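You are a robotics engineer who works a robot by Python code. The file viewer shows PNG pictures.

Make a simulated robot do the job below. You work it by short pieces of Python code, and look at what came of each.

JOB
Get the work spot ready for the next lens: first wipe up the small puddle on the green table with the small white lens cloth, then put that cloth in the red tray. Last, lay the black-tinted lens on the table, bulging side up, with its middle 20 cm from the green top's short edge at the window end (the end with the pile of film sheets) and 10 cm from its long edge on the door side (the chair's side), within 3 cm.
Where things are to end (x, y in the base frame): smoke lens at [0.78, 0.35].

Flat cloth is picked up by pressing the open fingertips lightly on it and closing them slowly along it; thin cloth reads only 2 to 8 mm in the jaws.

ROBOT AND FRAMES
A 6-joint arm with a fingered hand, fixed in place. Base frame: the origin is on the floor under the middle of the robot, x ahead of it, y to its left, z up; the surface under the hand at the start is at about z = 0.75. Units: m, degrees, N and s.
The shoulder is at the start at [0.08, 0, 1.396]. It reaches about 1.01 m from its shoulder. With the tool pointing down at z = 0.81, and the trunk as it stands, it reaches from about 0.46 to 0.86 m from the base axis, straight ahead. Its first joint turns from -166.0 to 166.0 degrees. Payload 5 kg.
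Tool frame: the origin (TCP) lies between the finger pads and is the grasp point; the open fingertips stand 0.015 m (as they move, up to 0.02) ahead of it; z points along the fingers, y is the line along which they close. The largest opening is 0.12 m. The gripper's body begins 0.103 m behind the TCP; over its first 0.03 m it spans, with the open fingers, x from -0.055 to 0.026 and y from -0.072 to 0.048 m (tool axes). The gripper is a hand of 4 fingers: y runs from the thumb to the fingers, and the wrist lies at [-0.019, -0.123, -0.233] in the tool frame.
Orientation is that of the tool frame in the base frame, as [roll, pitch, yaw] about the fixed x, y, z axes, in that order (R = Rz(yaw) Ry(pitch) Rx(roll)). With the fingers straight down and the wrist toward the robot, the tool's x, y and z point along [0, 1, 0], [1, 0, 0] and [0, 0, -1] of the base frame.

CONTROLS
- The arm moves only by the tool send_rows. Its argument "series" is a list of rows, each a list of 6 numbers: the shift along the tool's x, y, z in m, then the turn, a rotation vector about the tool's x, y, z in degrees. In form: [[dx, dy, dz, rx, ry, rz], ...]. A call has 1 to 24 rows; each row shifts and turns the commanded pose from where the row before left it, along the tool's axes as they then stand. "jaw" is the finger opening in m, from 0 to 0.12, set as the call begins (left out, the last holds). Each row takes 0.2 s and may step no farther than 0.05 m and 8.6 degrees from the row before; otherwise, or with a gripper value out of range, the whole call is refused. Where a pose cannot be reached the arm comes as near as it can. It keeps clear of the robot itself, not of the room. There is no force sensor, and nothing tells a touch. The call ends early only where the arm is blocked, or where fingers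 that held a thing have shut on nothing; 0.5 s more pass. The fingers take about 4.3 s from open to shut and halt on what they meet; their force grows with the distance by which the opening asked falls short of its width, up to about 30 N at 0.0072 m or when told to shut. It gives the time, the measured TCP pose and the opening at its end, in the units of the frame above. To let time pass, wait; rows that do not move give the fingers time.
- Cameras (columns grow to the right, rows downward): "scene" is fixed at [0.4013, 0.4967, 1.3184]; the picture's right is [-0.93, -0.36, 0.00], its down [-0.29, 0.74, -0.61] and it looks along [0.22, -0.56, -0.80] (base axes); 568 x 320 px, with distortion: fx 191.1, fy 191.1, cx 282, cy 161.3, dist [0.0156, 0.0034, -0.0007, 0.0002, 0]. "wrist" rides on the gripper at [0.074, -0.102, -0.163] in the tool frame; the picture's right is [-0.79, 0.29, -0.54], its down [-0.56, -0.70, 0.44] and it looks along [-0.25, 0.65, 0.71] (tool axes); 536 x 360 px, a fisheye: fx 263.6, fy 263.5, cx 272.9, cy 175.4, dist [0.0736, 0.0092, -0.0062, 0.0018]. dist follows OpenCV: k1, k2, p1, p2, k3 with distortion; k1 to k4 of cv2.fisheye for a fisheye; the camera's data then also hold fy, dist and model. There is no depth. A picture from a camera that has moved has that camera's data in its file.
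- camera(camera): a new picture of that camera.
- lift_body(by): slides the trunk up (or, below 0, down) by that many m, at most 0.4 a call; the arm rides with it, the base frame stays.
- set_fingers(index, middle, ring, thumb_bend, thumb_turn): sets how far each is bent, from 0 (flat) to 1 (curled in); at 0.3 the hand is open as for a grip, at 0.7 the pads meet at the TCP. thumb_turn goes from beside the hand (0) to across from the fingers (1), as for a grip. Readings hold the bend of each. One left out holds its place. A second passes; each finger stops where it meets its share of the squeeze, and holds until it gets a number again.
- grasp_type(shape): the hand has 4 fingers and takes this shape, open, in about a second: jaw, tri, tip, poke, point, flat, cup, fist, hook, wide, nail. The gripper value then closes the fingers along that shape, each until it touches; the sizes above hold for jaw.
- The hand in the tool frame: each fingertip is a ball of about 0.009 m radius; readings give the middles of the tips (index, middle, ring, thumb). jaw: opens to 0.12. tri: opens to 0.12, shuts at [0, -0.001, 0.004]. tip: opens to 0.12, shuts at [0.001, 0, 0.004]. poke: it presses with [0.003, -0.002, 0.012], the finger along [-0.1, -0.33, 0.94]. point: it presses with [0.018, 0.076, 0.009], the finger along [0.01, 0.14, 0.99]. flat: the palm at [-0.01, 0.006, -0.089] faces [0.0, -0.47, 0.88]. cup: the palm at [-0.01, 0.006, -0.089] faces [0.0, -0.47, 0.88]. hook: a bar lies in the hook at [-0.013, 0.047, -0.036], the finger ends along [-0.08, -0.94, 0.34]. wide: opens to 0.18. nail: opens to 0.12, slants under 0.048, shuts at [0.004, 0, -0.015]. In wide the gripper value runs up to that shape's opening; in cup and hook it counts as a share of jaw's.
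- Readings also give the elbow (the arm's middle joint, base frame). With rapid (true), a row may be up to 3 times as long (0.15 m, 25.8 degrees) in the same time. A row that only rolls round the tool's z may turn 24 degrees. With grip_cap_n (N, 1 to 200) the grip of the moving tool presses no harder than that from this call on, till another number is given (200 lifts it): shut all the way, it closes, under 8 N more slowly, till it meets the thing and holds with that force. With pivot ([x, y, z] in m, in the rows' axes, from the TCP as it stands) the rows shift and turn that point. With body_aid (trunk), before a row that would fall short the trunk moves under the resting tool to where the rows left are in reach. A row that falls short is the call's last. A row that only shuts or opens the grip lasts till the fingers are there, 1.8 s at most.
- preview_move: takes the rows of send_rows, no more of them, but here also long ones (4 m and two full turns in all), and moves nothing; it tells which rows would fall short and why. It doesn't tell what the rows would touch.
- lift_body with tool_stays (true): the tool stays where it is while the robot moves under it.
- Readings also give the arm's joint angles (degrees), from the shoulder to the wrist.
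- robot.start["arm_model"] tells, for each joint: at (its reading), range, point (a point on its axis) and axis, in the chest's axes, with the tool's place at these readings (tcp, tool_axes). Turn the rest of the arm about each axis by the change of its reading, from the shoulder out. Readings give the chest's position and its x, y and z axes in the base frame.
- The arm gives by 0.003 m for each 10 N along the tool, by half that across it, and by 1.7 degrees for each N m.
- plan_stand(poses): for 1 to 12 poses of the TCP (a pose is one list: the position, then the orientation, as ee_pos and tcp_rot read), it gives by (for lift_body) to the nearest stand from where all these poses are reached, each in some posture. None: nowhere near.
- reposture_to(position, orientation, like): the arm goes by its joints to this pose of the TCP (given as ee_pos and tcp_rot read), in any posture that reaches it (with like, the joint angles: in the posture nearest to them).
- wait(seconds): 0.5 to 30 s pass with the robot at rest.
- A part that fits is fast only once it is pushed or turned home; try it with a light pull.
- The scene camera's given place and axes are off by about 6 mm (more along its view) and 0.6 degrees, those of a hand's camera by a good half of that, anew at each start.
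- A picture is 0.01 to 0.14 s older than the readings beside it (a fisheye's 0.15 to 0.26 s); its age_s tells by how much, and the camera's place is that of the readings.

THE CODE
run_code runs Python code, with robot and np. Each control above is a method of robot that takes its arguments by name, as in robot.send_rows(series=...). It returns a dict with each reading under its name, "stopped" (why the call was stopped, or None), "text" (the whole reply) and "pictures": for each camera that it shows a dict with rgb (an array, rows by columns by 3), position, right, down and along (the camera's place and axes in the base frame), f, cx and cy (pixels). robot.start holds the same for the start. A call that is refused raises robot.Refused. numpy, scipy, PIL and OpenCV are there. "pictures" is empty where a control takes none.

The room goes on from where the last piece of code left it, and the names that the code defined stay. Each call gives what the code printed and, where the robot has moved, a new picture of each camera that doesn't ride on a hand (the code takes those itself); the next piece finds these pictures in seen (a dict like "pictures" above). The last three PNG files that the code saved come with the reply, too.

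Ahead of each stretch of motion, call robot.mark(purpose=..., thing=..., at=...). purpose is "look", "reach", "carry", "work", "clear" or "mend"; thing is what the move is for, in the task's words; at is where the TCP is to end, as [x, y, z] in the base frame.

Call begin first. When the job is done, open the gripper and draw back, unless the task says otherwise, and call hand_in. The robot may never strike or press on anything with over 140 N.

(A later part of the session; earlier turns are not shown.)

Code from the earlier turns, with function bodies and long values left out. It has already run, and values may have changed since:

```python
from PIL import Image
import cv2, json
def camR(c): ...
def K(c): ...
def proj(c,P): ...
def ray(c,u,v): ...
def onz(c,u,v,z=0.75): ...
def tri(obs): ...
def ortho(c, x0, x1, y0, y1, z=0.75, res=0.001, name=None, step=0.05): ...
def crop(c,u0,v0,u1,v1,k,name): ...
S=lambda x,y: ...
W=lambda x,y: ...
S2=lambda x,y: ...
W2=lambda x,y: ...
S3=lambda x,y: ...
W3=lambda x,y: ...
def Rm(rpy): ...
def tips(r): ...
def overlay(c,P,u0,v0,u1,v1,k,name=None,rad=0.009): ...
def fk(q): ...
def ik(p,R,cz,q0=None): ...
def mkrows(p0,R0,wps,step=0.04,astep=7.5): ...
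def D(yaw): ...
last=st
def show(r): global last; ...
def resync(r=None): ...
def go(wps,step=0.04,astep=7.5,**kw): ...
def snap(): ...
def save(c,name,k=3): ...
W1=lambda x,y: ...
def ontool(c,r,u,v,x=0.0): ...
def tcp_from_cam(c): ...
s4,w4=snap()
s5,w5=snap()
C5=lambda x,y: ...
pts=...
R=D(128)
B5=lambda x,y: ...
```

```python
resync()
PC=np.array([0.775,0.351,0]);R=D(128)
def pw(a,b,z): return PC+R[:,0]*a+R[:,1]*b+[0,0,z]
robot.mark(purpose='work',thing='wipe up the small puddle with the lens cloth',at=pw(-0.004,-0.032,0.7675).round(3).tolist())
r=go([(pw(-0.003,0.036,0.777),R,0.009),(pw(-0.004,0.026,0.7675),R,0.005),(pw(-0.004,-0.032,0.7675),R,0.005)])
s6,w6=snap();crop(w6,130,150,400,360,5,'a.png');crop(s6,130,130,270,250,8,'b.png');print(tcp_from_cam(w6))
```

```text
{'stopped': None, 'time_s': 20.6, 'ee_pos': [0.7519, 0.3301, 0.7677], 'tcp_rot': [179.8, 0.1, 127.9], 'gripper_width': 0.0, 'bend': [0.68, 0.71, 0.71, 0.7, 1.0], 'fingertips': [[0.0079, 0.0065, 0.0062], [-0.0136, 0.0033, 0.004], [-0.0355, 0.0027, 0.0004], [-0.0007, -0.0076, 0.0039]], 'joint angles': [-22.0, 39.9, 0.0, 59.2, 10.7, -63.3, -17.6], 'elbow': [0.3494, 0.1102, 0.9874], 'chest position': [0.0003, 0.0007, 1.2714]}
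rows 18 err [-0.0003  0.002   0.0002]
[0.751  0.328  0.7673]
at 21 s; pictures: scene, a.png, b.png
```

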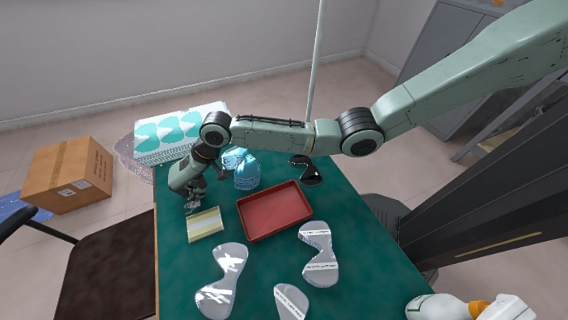

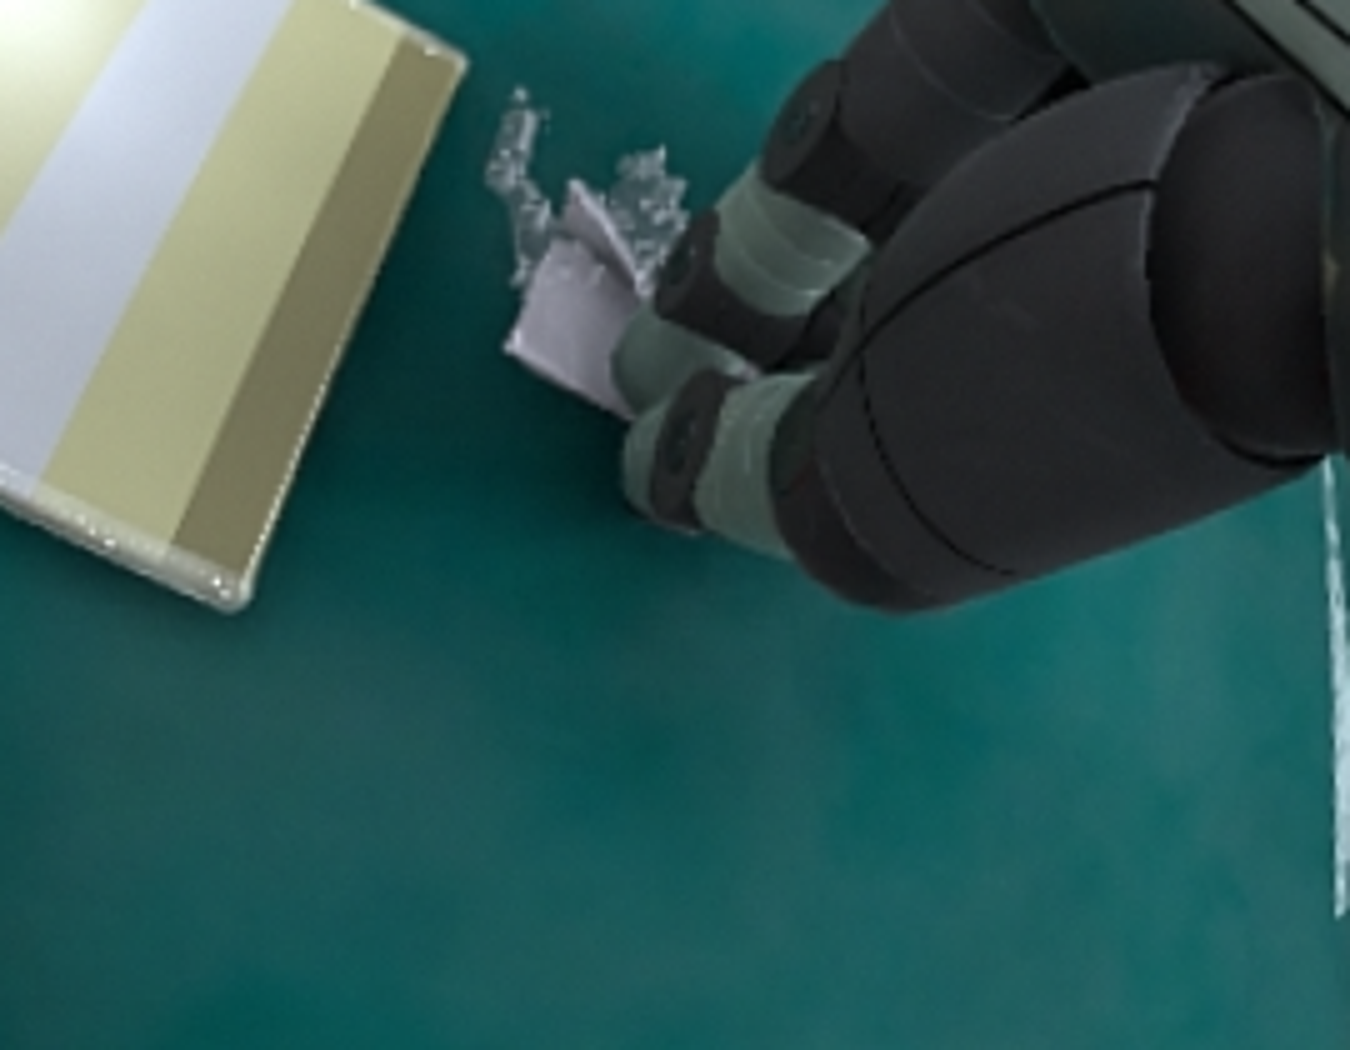

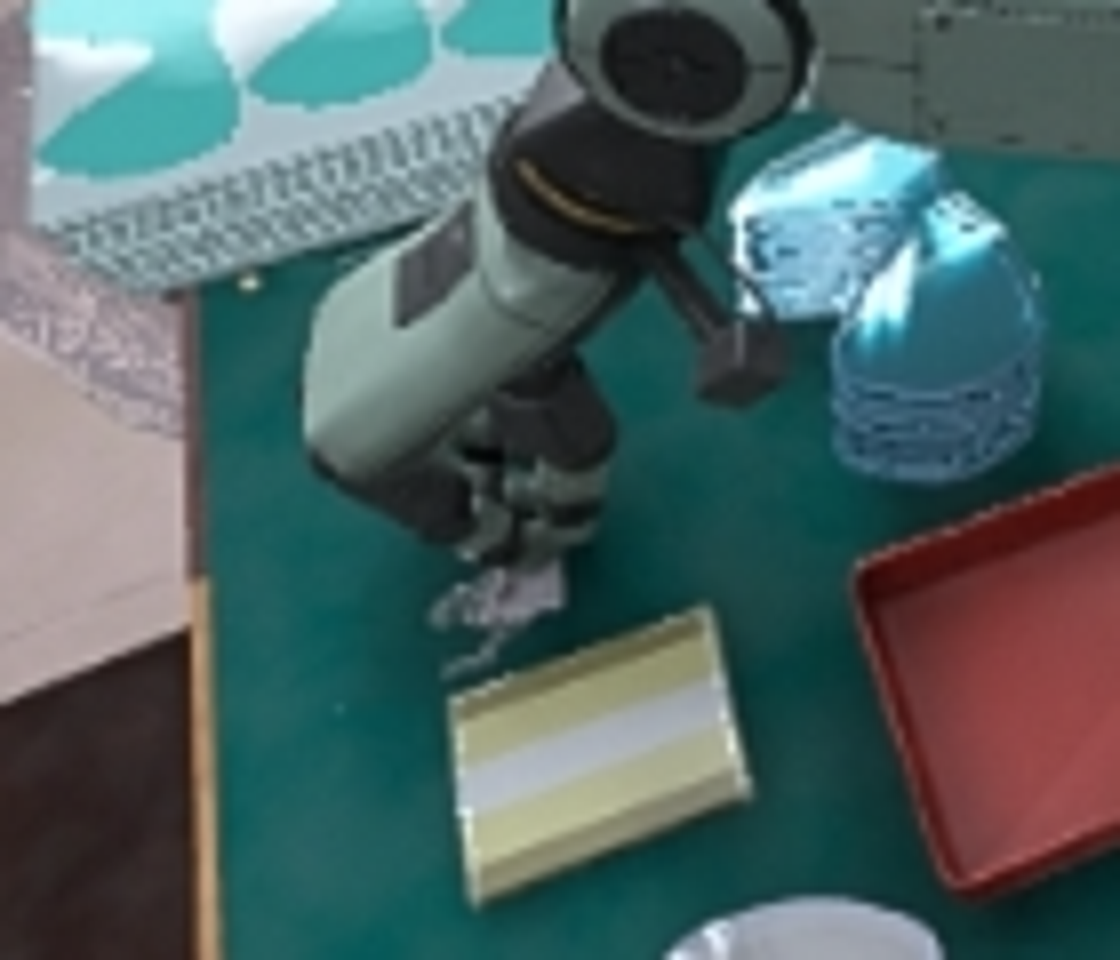

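```python
def ortho_p(c,name=None,h=0.08,res=0.0002,z=0.751):
    R=D(128);g=np.arange(h,-h,-res);B,A=np.meshgrid(g,g,indexing='ij')
    P=PC+A.reshape(-1,1)*R[:,0]+B.reshape(-1,1)*R[:,1]+[0,0,z]
    uv=proj(c,P).astype(np.float32).reshape(*A.shape,2)
    im=cv2.remap(c['rgb'],uv[...,0],uv[...,1],cv2.INTER_CUBIC);ov=im.copy()
    for t in np.arange(-h,h,0.02):
        k=int(round((h-t)/res));cv2.line(ov,(0,k),(len(g),k),(255,255,0),1);cv2.line(ov,(k,0),(k,len(g)),(255,255,0),1)
    q=(pts-PC)@R;cv2.polylines(ov,[np.int32((h-q[:,:2])/res)],True,(255,0,0),1)
    im=cv2.addWeighted(im,.75,ov,.25,0)
    for t in np.arange(-h,h,0.02):
        k=int(round((h-t)/res));cv2.putText(im,f'{t:.2f}',(2,k-2),0,.4,(255,255,0));cv2.putText(im,f'{t:.2f}',(k+2,12),0,.4,(255,255,0))
    if name: Image.fromarray(im).save(name)
    return im
Image.fromarray(np.hstack([ortho_p(w6),ortho_p(s6)])).save('a.png')
```

```text
at 21 s; pictures: a.png
```

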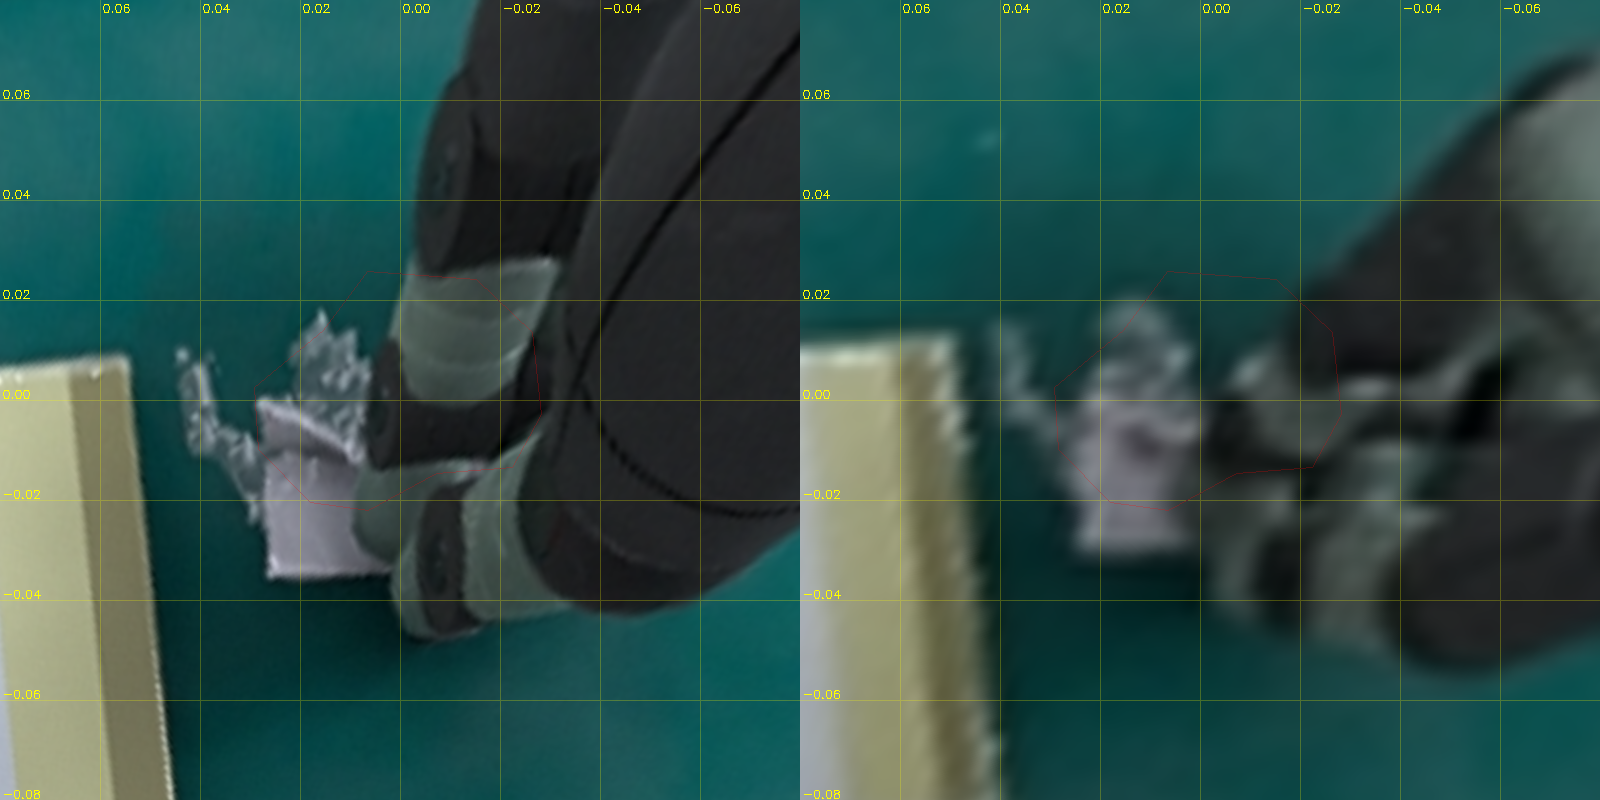

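```python
robot.mark(purpose='work',thing='wipe up the small puddle with the lens cloth',at=pw(0.004,0.045,0.815).round(3).tolist())
r=go([(pw(-0.004,-0.047,0.7675),R,0.005),(pw(-0.003,-0.05,0.785),R,0.01),(pw(0,-0.03,0.82),R,0.02),(pw(0.004,0.045,0.815),R,0.02)])
s7,w7=snap();crop(w7,130,150,400,360,5,'a.png');crop(s7,130,130,270,250,8,'b.png');print(tcp_from_cam(w7))
Image.fromarray(np.hstack([ortho_p(w7),ortho_p(s7)])).save('c.png')
```

```text
{'stopped': None, 'time_s': 23.6, 'ee_pos': [0.8076, 0.3828, 0.8136], 'tcp_rot': [-179.9, 0.0, 128.0], 'gripper_width': 0.0, 'bend': [0.68, 0.71, 0.71, 0.7, 1.0], 'fingertips': [[0.0079, 0.0065, 0.0062], [-0.0136, 0.0033, 0.004], [-0.0355, 0.0027, 0.0004], [-0.0007, -0.0076, 0.0039]], 'joint angles': [-24.4, 58.1, 0.0, 31.2, 10.2, -53.7, -17.0], 'elbow': [0.4129, 0.152, 1.0882], 'chest position': [0.0005, 0.0006, 1.2714]}
rows 12 err [-0.0004  0.0009 -0.0014]
[0.8083 0.3804 0.814 ]
at 24 s; pictures: scene, a.png, b.png, c.png
```

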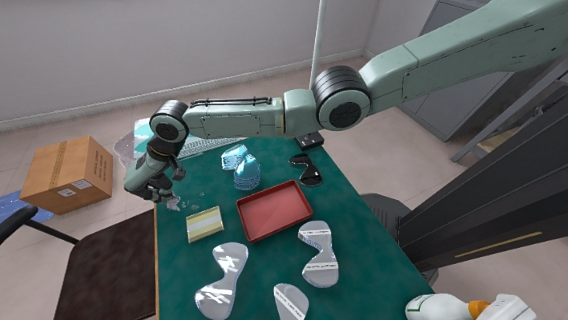

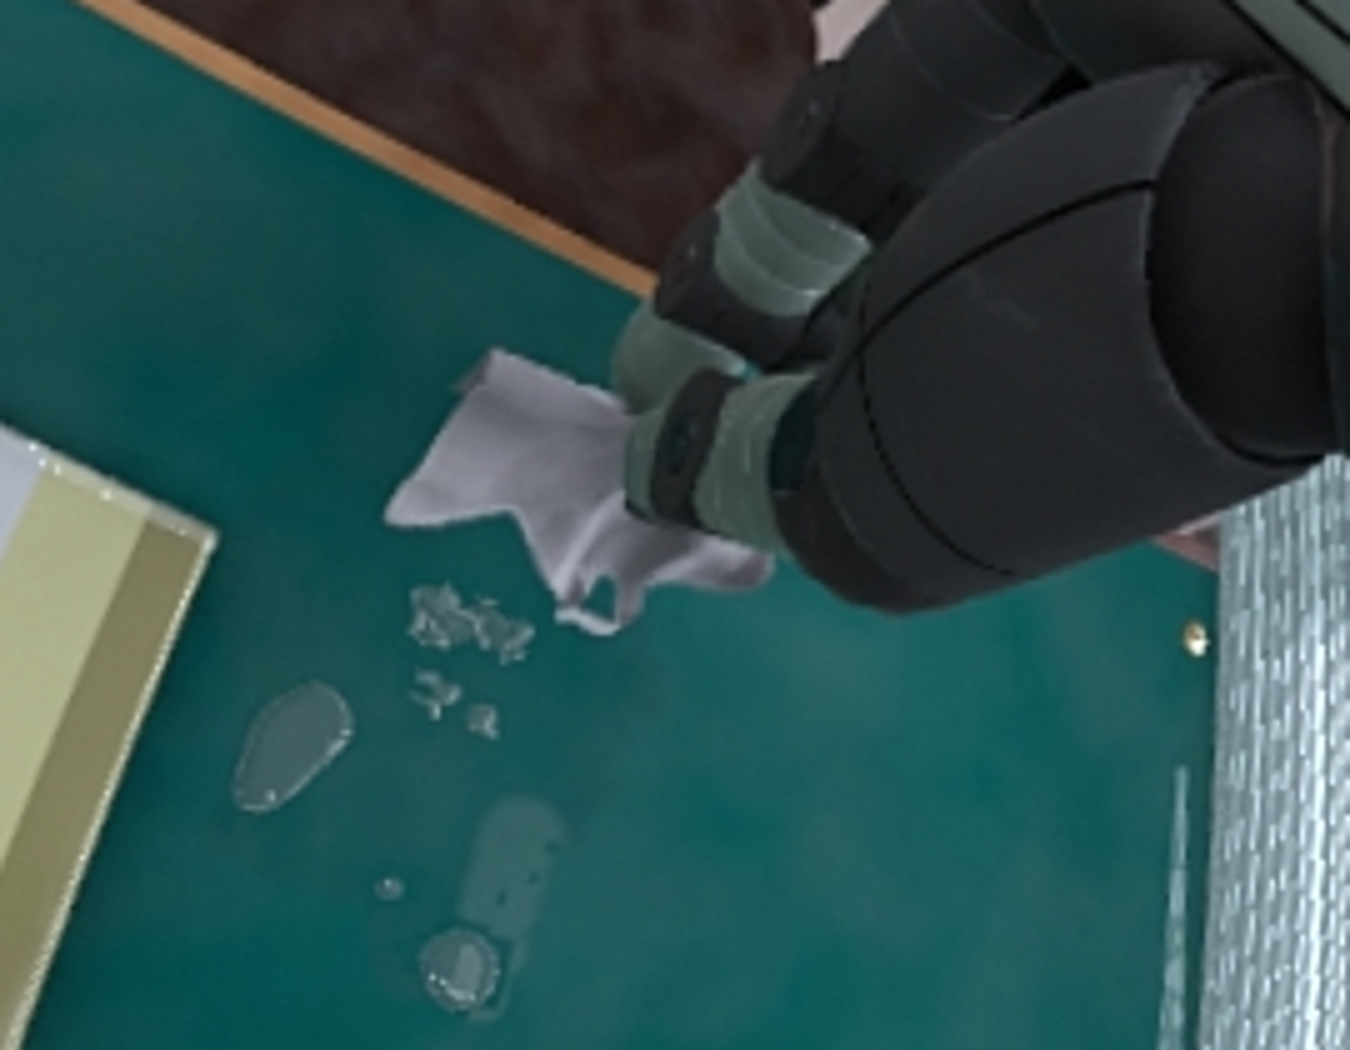

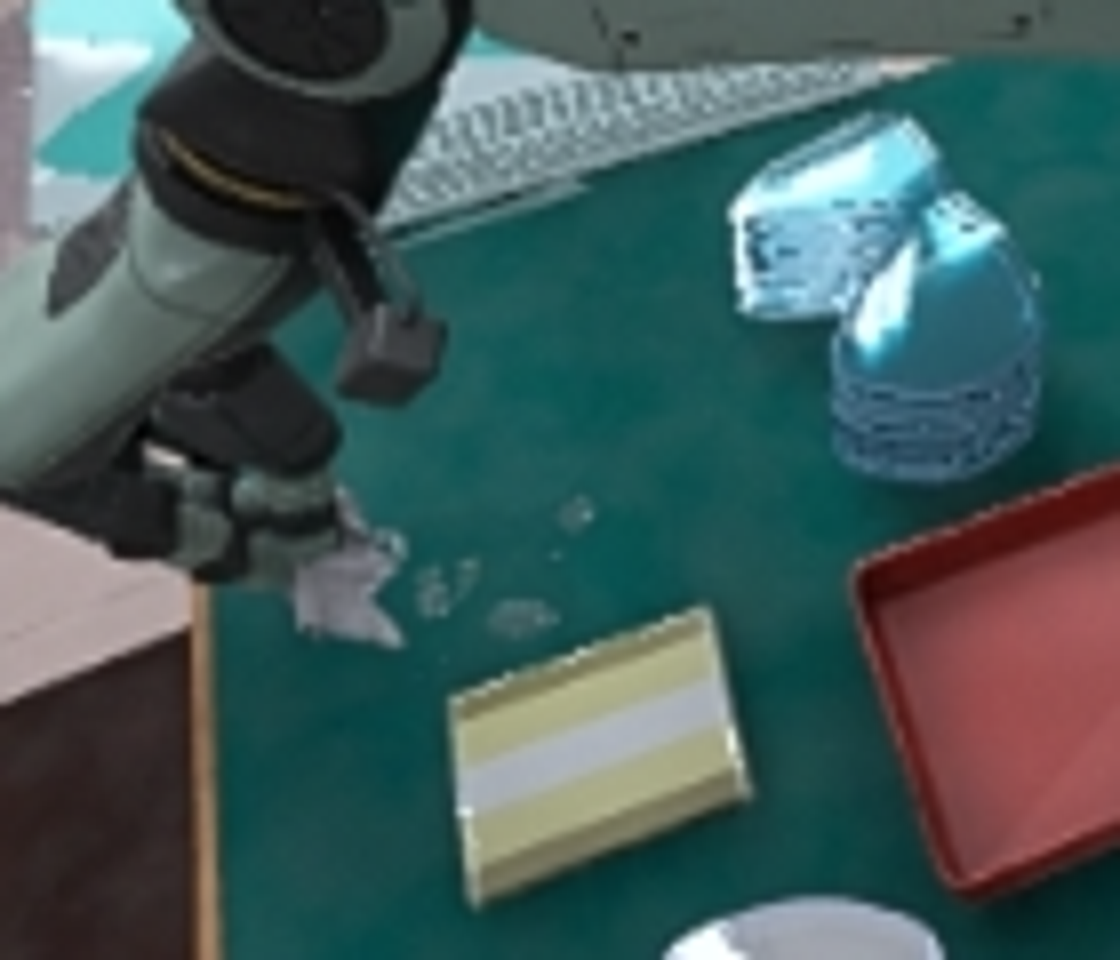

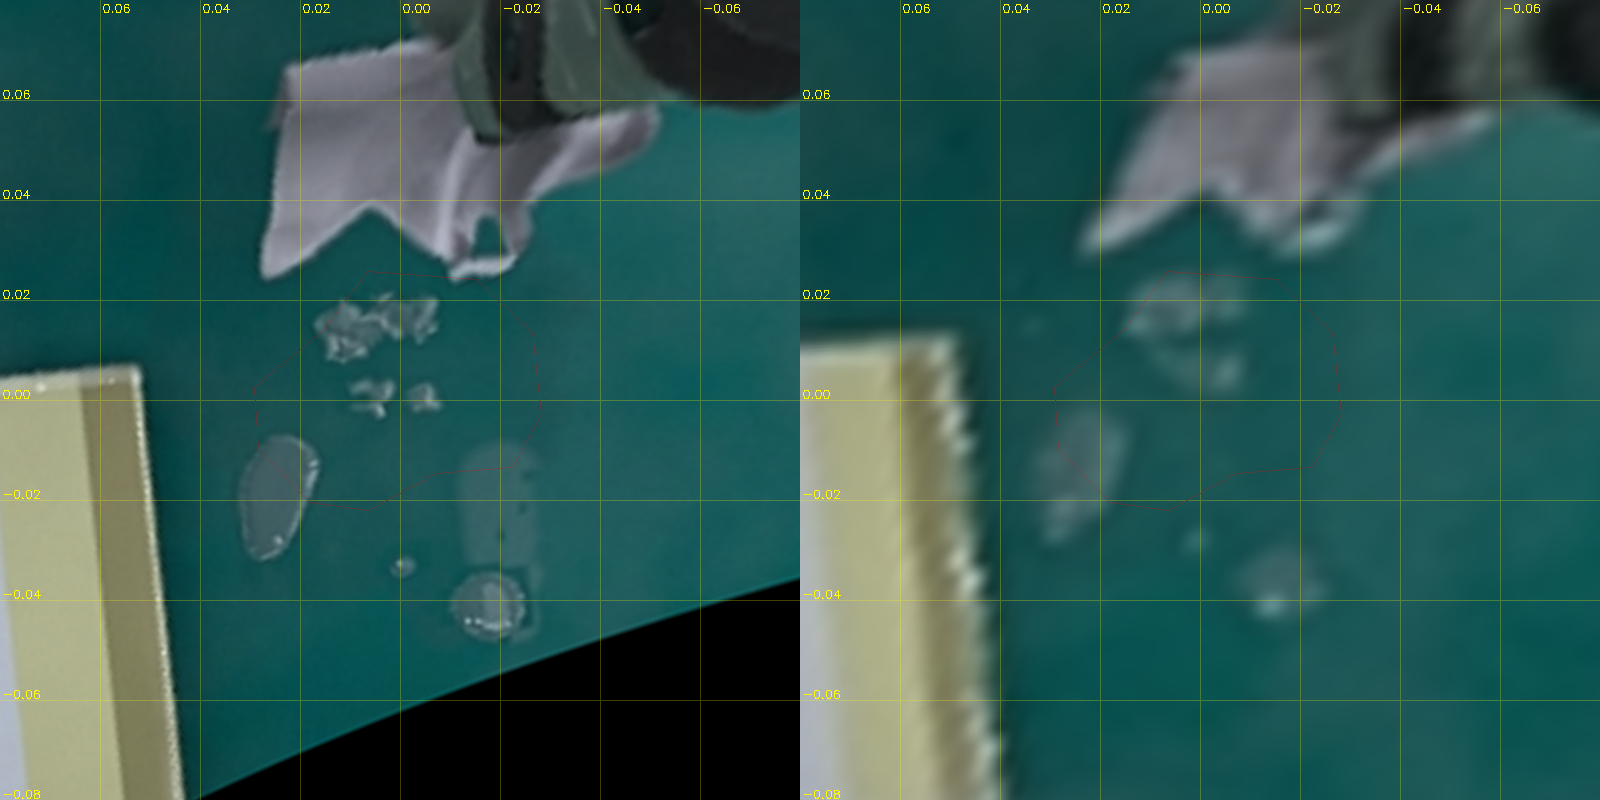

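```python
robot.mark(purpose='work',thing='wipe up the small puddle with the lens cloth',at=pw(-0.012,-0.058,0.767).round(3).tolist())
r=go([(pw(0.006,0.036,0.779),R,0.012),(pw(0.008,0.022,0.767),R,0.005),(pw(0.010,-0.006,0.767),R,0.002)])
s8a,w8a=snap()
r=go([(pw(0.011,-0.038,0.767),R,0.0015)])
s8b,w8b=snap()
r=go([(pw(-0.012,-0.058,0.767),R,0.0015)])
s8,w8=snap()
Image.fromarray(np.hstack([ortho_p(w8a),ortho_p(w8b)])).save('b.png')
Image.fromarray(np.hstack([ortho_p(w8),ortho_p(s8)])).save('c.png')
```

```text
{'stopped': None, 'time_s': 28.6, 'ee_pos': [0.7645, 0.3585, 0.7695], 'tcp_rot': [179.6, 0.1, 128.1], 'gripper_width': 0.0, 'bend': [0.68, 0.71, 0.71, 0.7, 1.0], 'fingertips': [[0.0079, 0.0065, 0.0062], [-0.0136, 0.0033, 0.004], [-0.0355, 0.0027, 0.0004], [-0.0007, -0.0076, 0.0039]], 'joint angles': [-23.9, 44.4, 0.0, 50.7, 9.9, -59.0, -16.4], 'elbow': [0.3658, 0.1272, 1.0075], 'chest position': [-0.0001, 0.0005, 1.2714]}
rows 23 err [0.0004 0.0033 0.0025]
{'stopped': None, 'time_s': 33.4, 'ee_pos': [0.7385, 0.3367, 0.7681], 'tcp_rot': [179.5, -0.2, 127.9], 'gripper_width': 0.0, 'bend': [0.68, 0.71, 0.71, 0.7, 1.0], 'fingertips': [[0.0079, 0.0065, 0.0062], [-0.0136, 0.0033, 0.004], [-0.0355, 0.0027, 0.0004], [-0.0007, -0.0076, 0.0039]], 'joint angles': [-23.0, 38.0, 0.0, 62.7, 10.0, -64.6, -16.2], 'elbow': [0.3404, 0.1112, 0.9759], 'chest position': [-0.0001, 0.0006, 1.2714]}
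rows 22 err [0.0002 0.0004 0.0011]
{'stopped': None, 'time_s': 38.0, 'ee_pos': [0.7357, 0.3056, 0.7679], 'tcp_rot': [179.7, -0.2, 128.2], 'gripper_width': 0.0, 'bend': [0.68, 0.71, 0.71, 0.7, 1.0], 'fingertips': [[0.0079, 0.0065, 0.0062], [-0.0136, 0.0033, 0.004], [-0.0355, 0.0027, 0.0004], [-0.0007, -0.0076, 0.0039]], 'joint angles': [-20.5, 35.7, 0.0, 66.9, 11.6, -67.1, -18.5], 'elbow': [0.3313, 0.097, 0.9643], 'chest position': [-0.0001, 0.0008, 1.2714]}
rows 21 err [-0.001  -0.0002  0.0009]
at 38 s; pictures: scene, b.png, c.png
```

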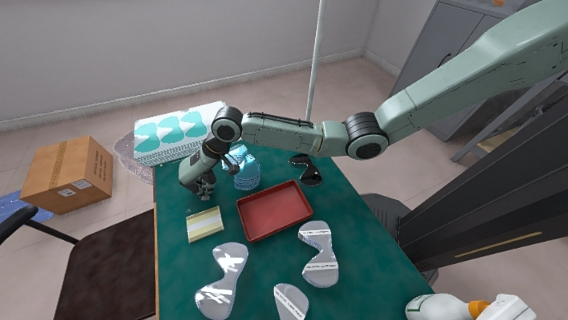

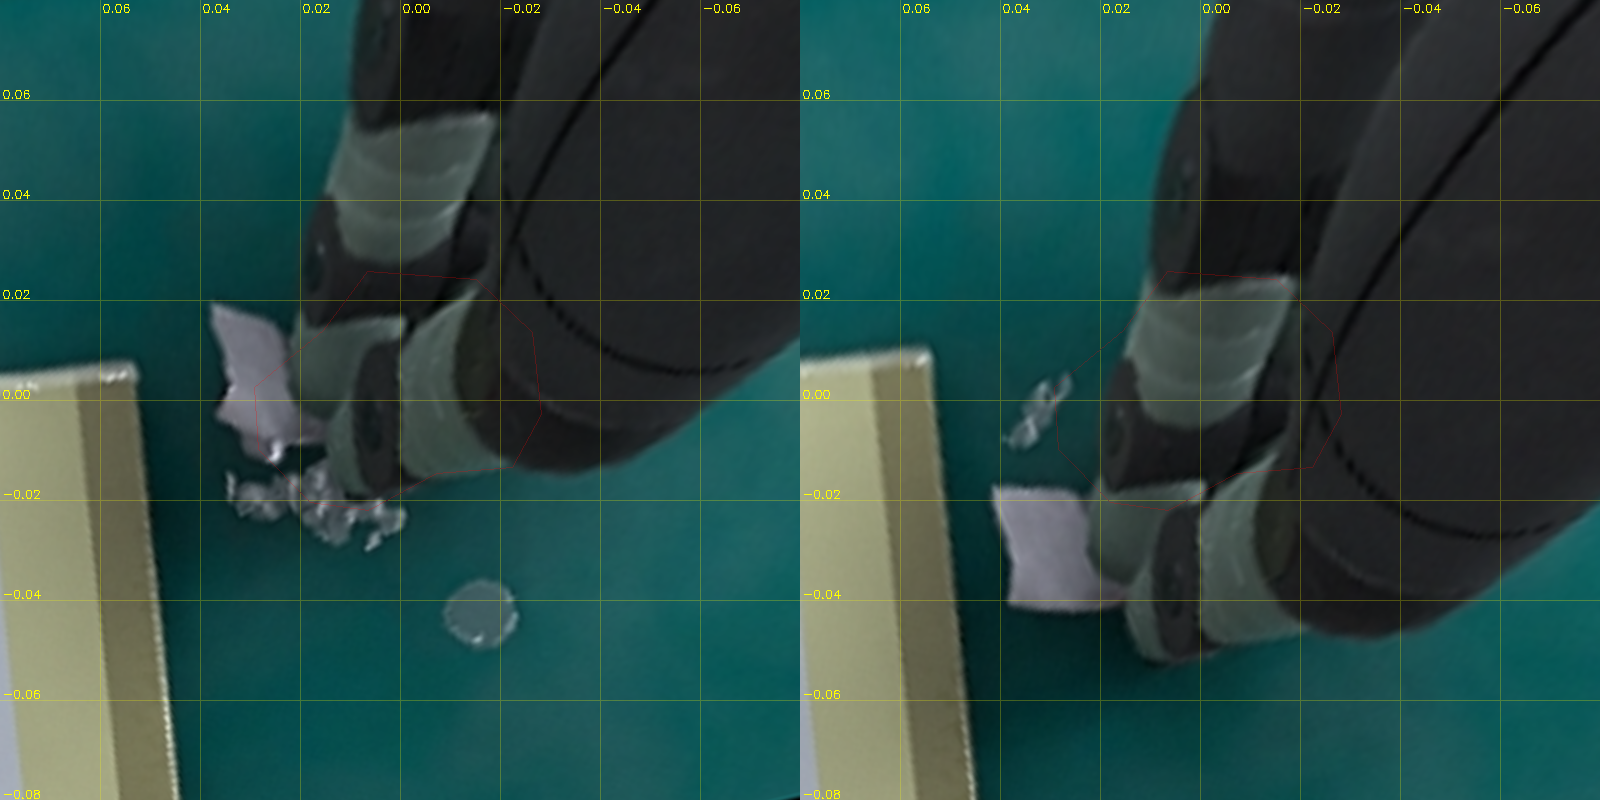

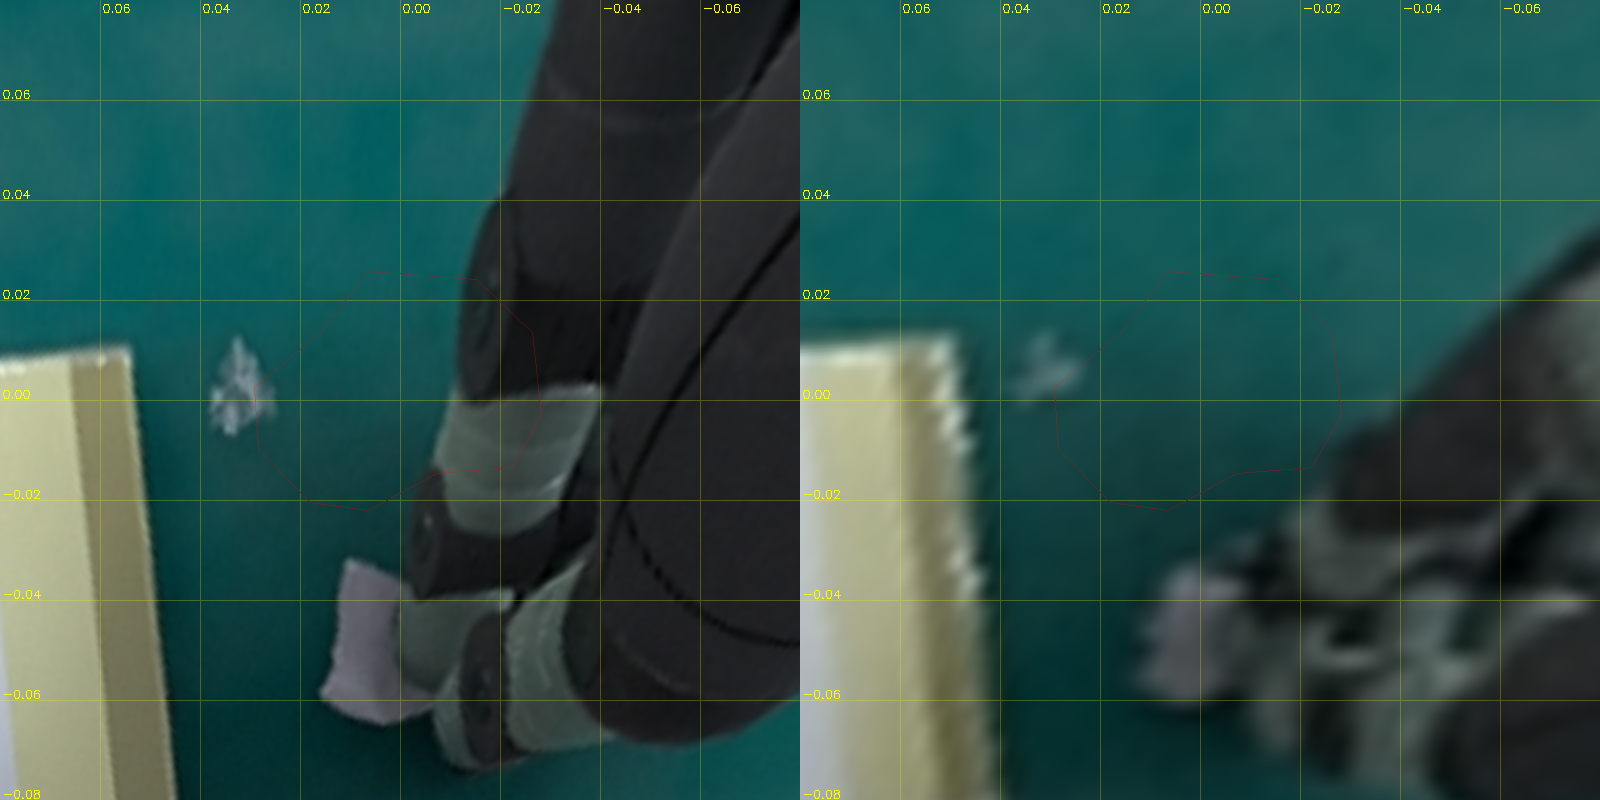

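```python
robot.mark(purpose='work',thing='wipe up the small puddle with the lens cloth',at=pw(0.019,0.025,0.815).round(3).tolist())
r=go([(pw(-0.012,-0.056,0.785),R,0.006),(pw(-0.004,-0.035,0.82),R,0.015),(pw(0.019,0.025,0.815),R,0.018)])
s9,w9=snap();crop(w9,130,150,400,360,5,'a.png');crop(s9,130,130,270,250,8,'b.png')
Image.fromarray(np.hstack([ortho_p(w9),ortho_p(s9)])).save('c.png')
```

```text
{'stopped': None, 'time_s': 40.9, 'ee_pos': [0.782, 0.3787, 0.8128], 'tcp_rot': [-179.9, 0.0, 127.9], 'gripper_width': 0.0, 'bend': [0.68, 0.71, 0.71, 0.7, 1.0], 'fingertips': [[0.0079, 0.0065, 0.0062], [-0.0136, 0.0033, 0.004], [-0.0355, 0.0027, 0.0004], [-0.0007, -0.0076, 0.0039]], 'joint angles': [-25.0, 50.7, 0.0, 46.2, 8.9, -61.0, -14.8], 'elbow': [0.3874, 0.1449, 1.0432], 'chest position': [0.0002, 0.0005, 1.2714]}
rows 11 err [-0.001  -0.0027 -0.0022]
at 41 s; pictures: scene, a.png, b.png, c.png
```

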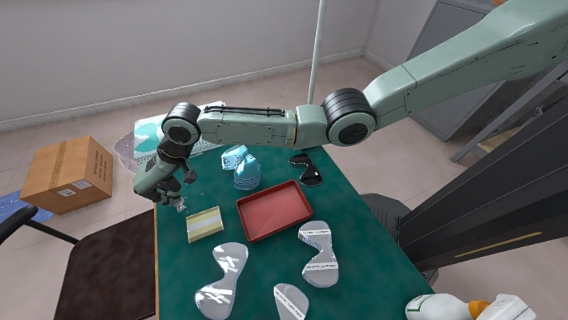

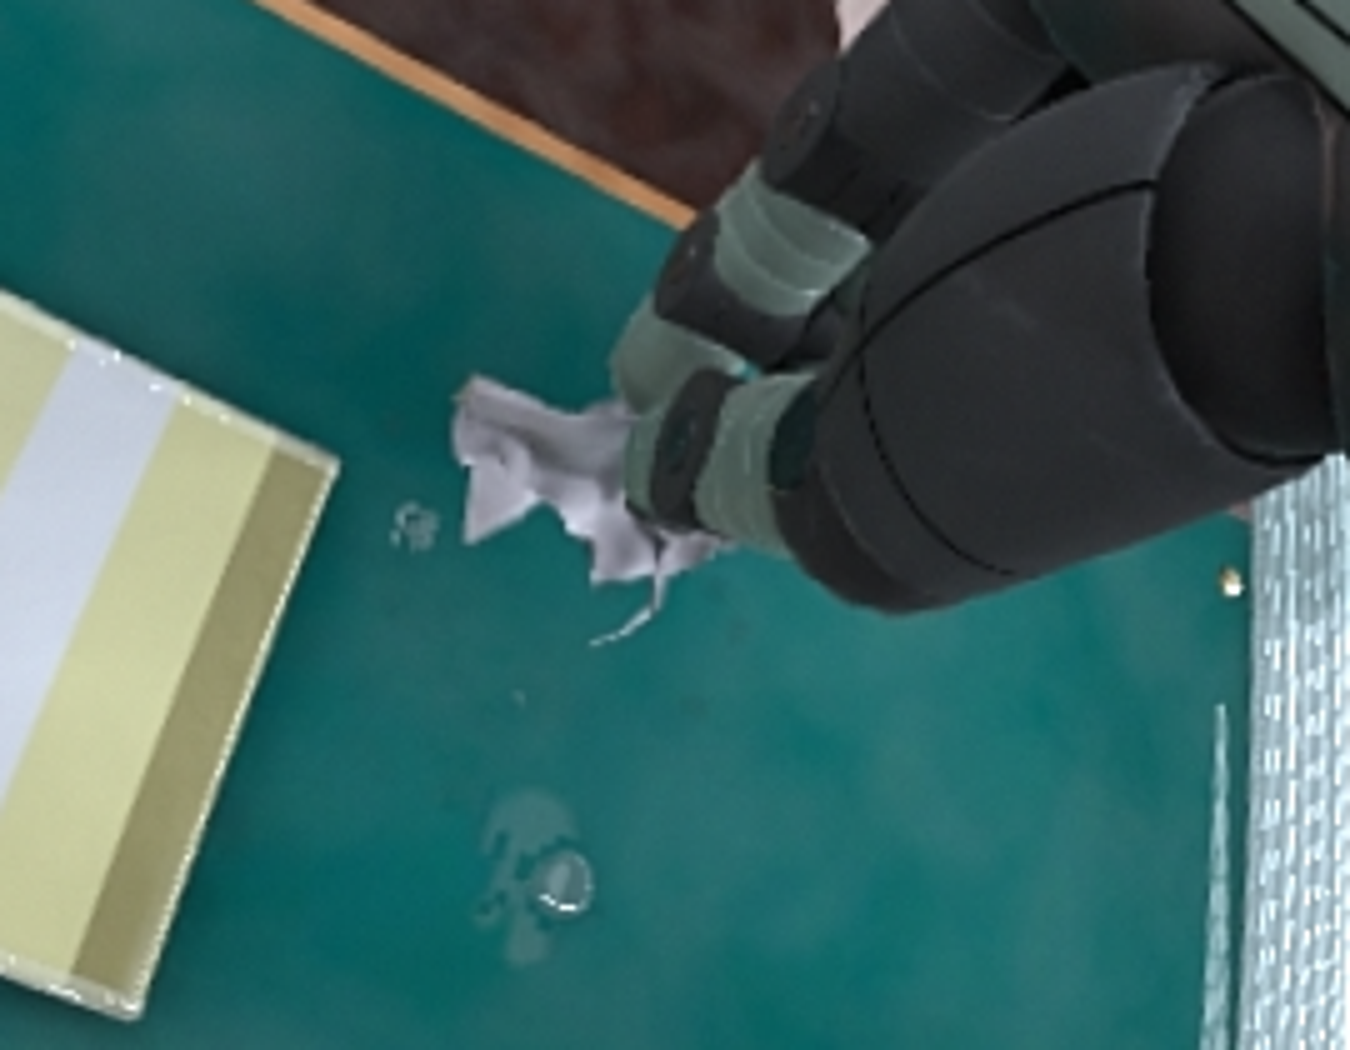

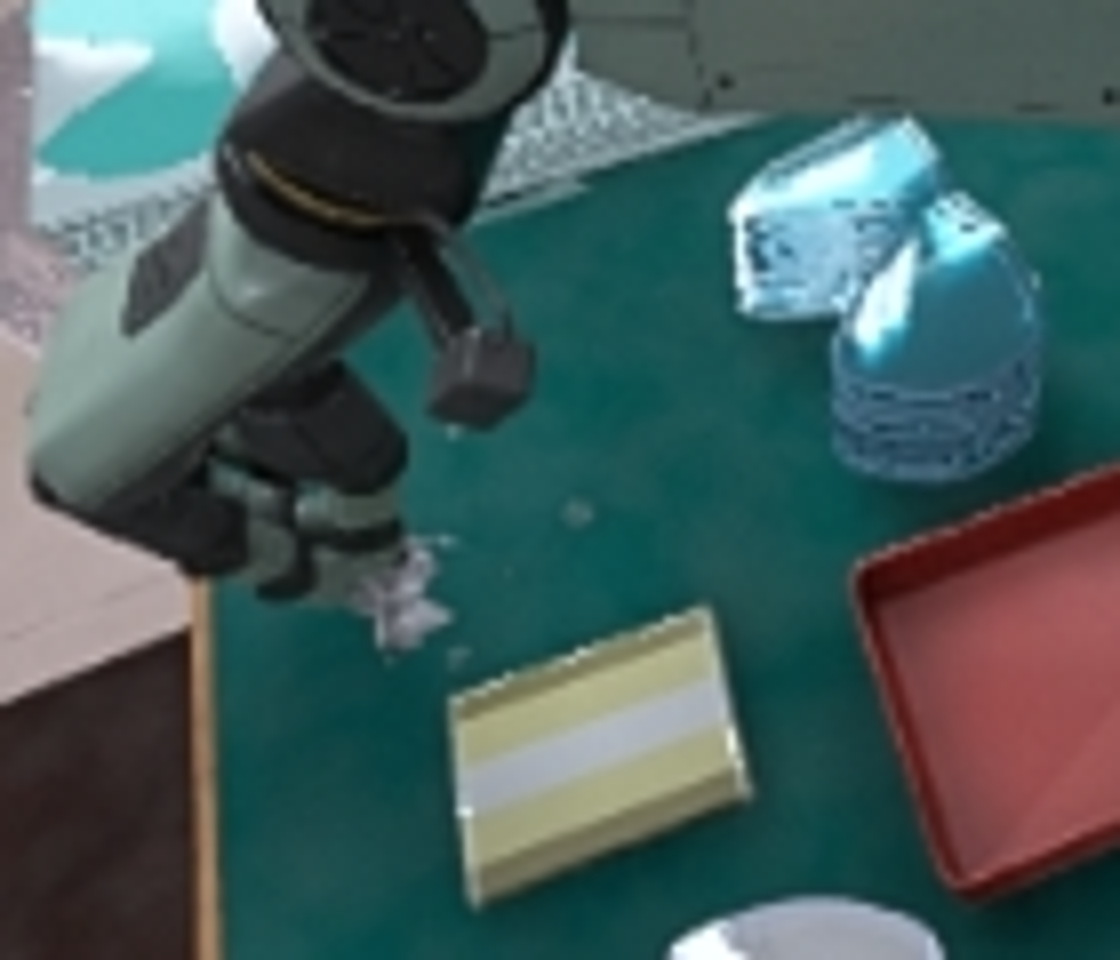

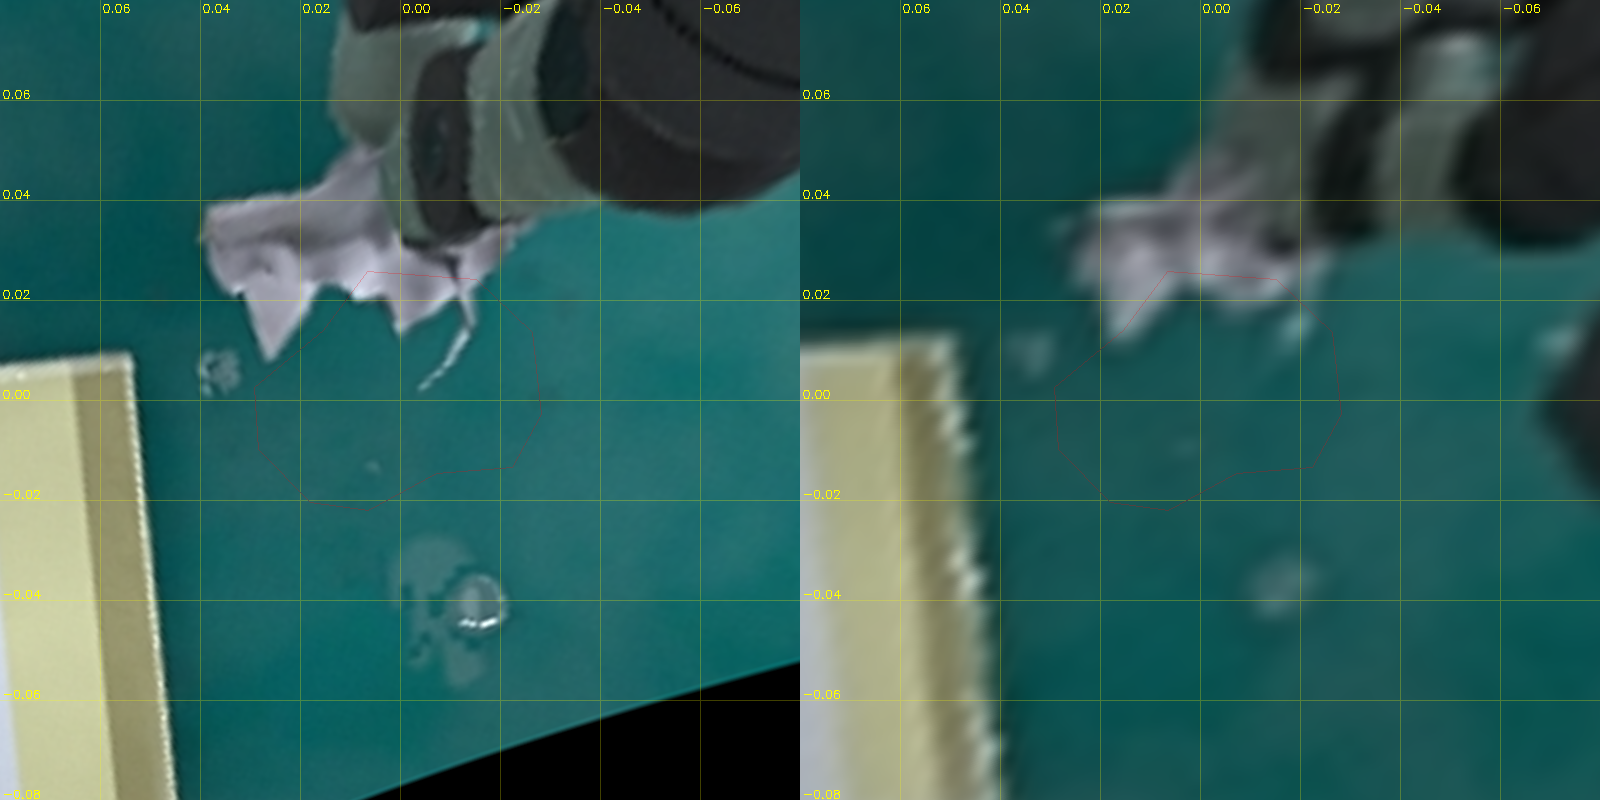

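```python
robot.mark(purpose='work',thing='wipe up the small puddle with the lens cloth',at=pw(-0.026,-0.051,0.7685).round(3).tolist())
r=go([(pw(0.021,0.017,0.785),R,0.011),(pw(0.022,0.004,0.7685),R,0.005),(pw(0.021,-0.004,0.7685),R,0.001)])
robot.wait(seconds=1.5)
sa,wa=snap()
r=go([(pw(-0.008,-0.026,0.7695),R,0.005),(pw(-0.023,-0.040,0.7685),R,0.004),(pw(-0.026,-0.051,0.7685),R,0.0015)])
robot.wait(seconds=3)
sb,wb=snap()
Image.fromarray(np.hstack([ortho_p(wa),ortho_p(sa)])).save('b.png')
Image.fromarray(np.hstack([ortho_p(wb),ortho_p(sb)])).save('c.png')
```

```text
{'stopped': None, 'time_s': 44.7, 'ee_pos': [0.7577, 0.3639, 0.7695], 'tcp_rot': [179.8, 0.0, 128.1], 'gripper_width': 0.0, 'bend': [0.68, 0.71, 0.71, 0.7, 1.0], 'fingertips': [[0.0079, 0.0065, 0.0062], [-0.0136, 0.0033, 0.004], [-0.0355, 0.0027, 0.0004], [-0.0007, -0.0076, 0.0039]], 'joint angles': [-24.7, 44.0, 0.0, 51.7, 9.3, -59.6, -15.4], 'elbow': [0.3631, 0.1299, 1.0076], 'chest position': [0.0, 0.0006, 1.2714]}
rows 17 err [-0.0012 -0.0012  0.001 ]
{'stopped': None, 'time_s': 51.0, 'ee_pos': [0.7479, 0.2988, 0.767], 'tcp_rot': [179.8, -0.2, 127.9], 'gripper_width': 0.0, 'bend': [0.68, 0.71, 0.71, 0.7, 1.0], 'fingertips': [[0.0079, 0.0065, 0.0062], [-0.0136, 0.0033, 0.004], [-0.0355, 0.0027, 0.0004], [-0.0007, -0.0076, 0.0039]], 'joint angles': [-19.5, 37.4, 0.0, 63.8, 12.1, -66.1, -19.8], 'elbow': [0.3425, 0.0943, 0.9707], 'chest position': [0.0002, 0.0007, 1.2714]}
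rows 22 err [-0.0029 -0.0003 -0.0015]
at 54 s; pictures: scene, b.png, c.png
```

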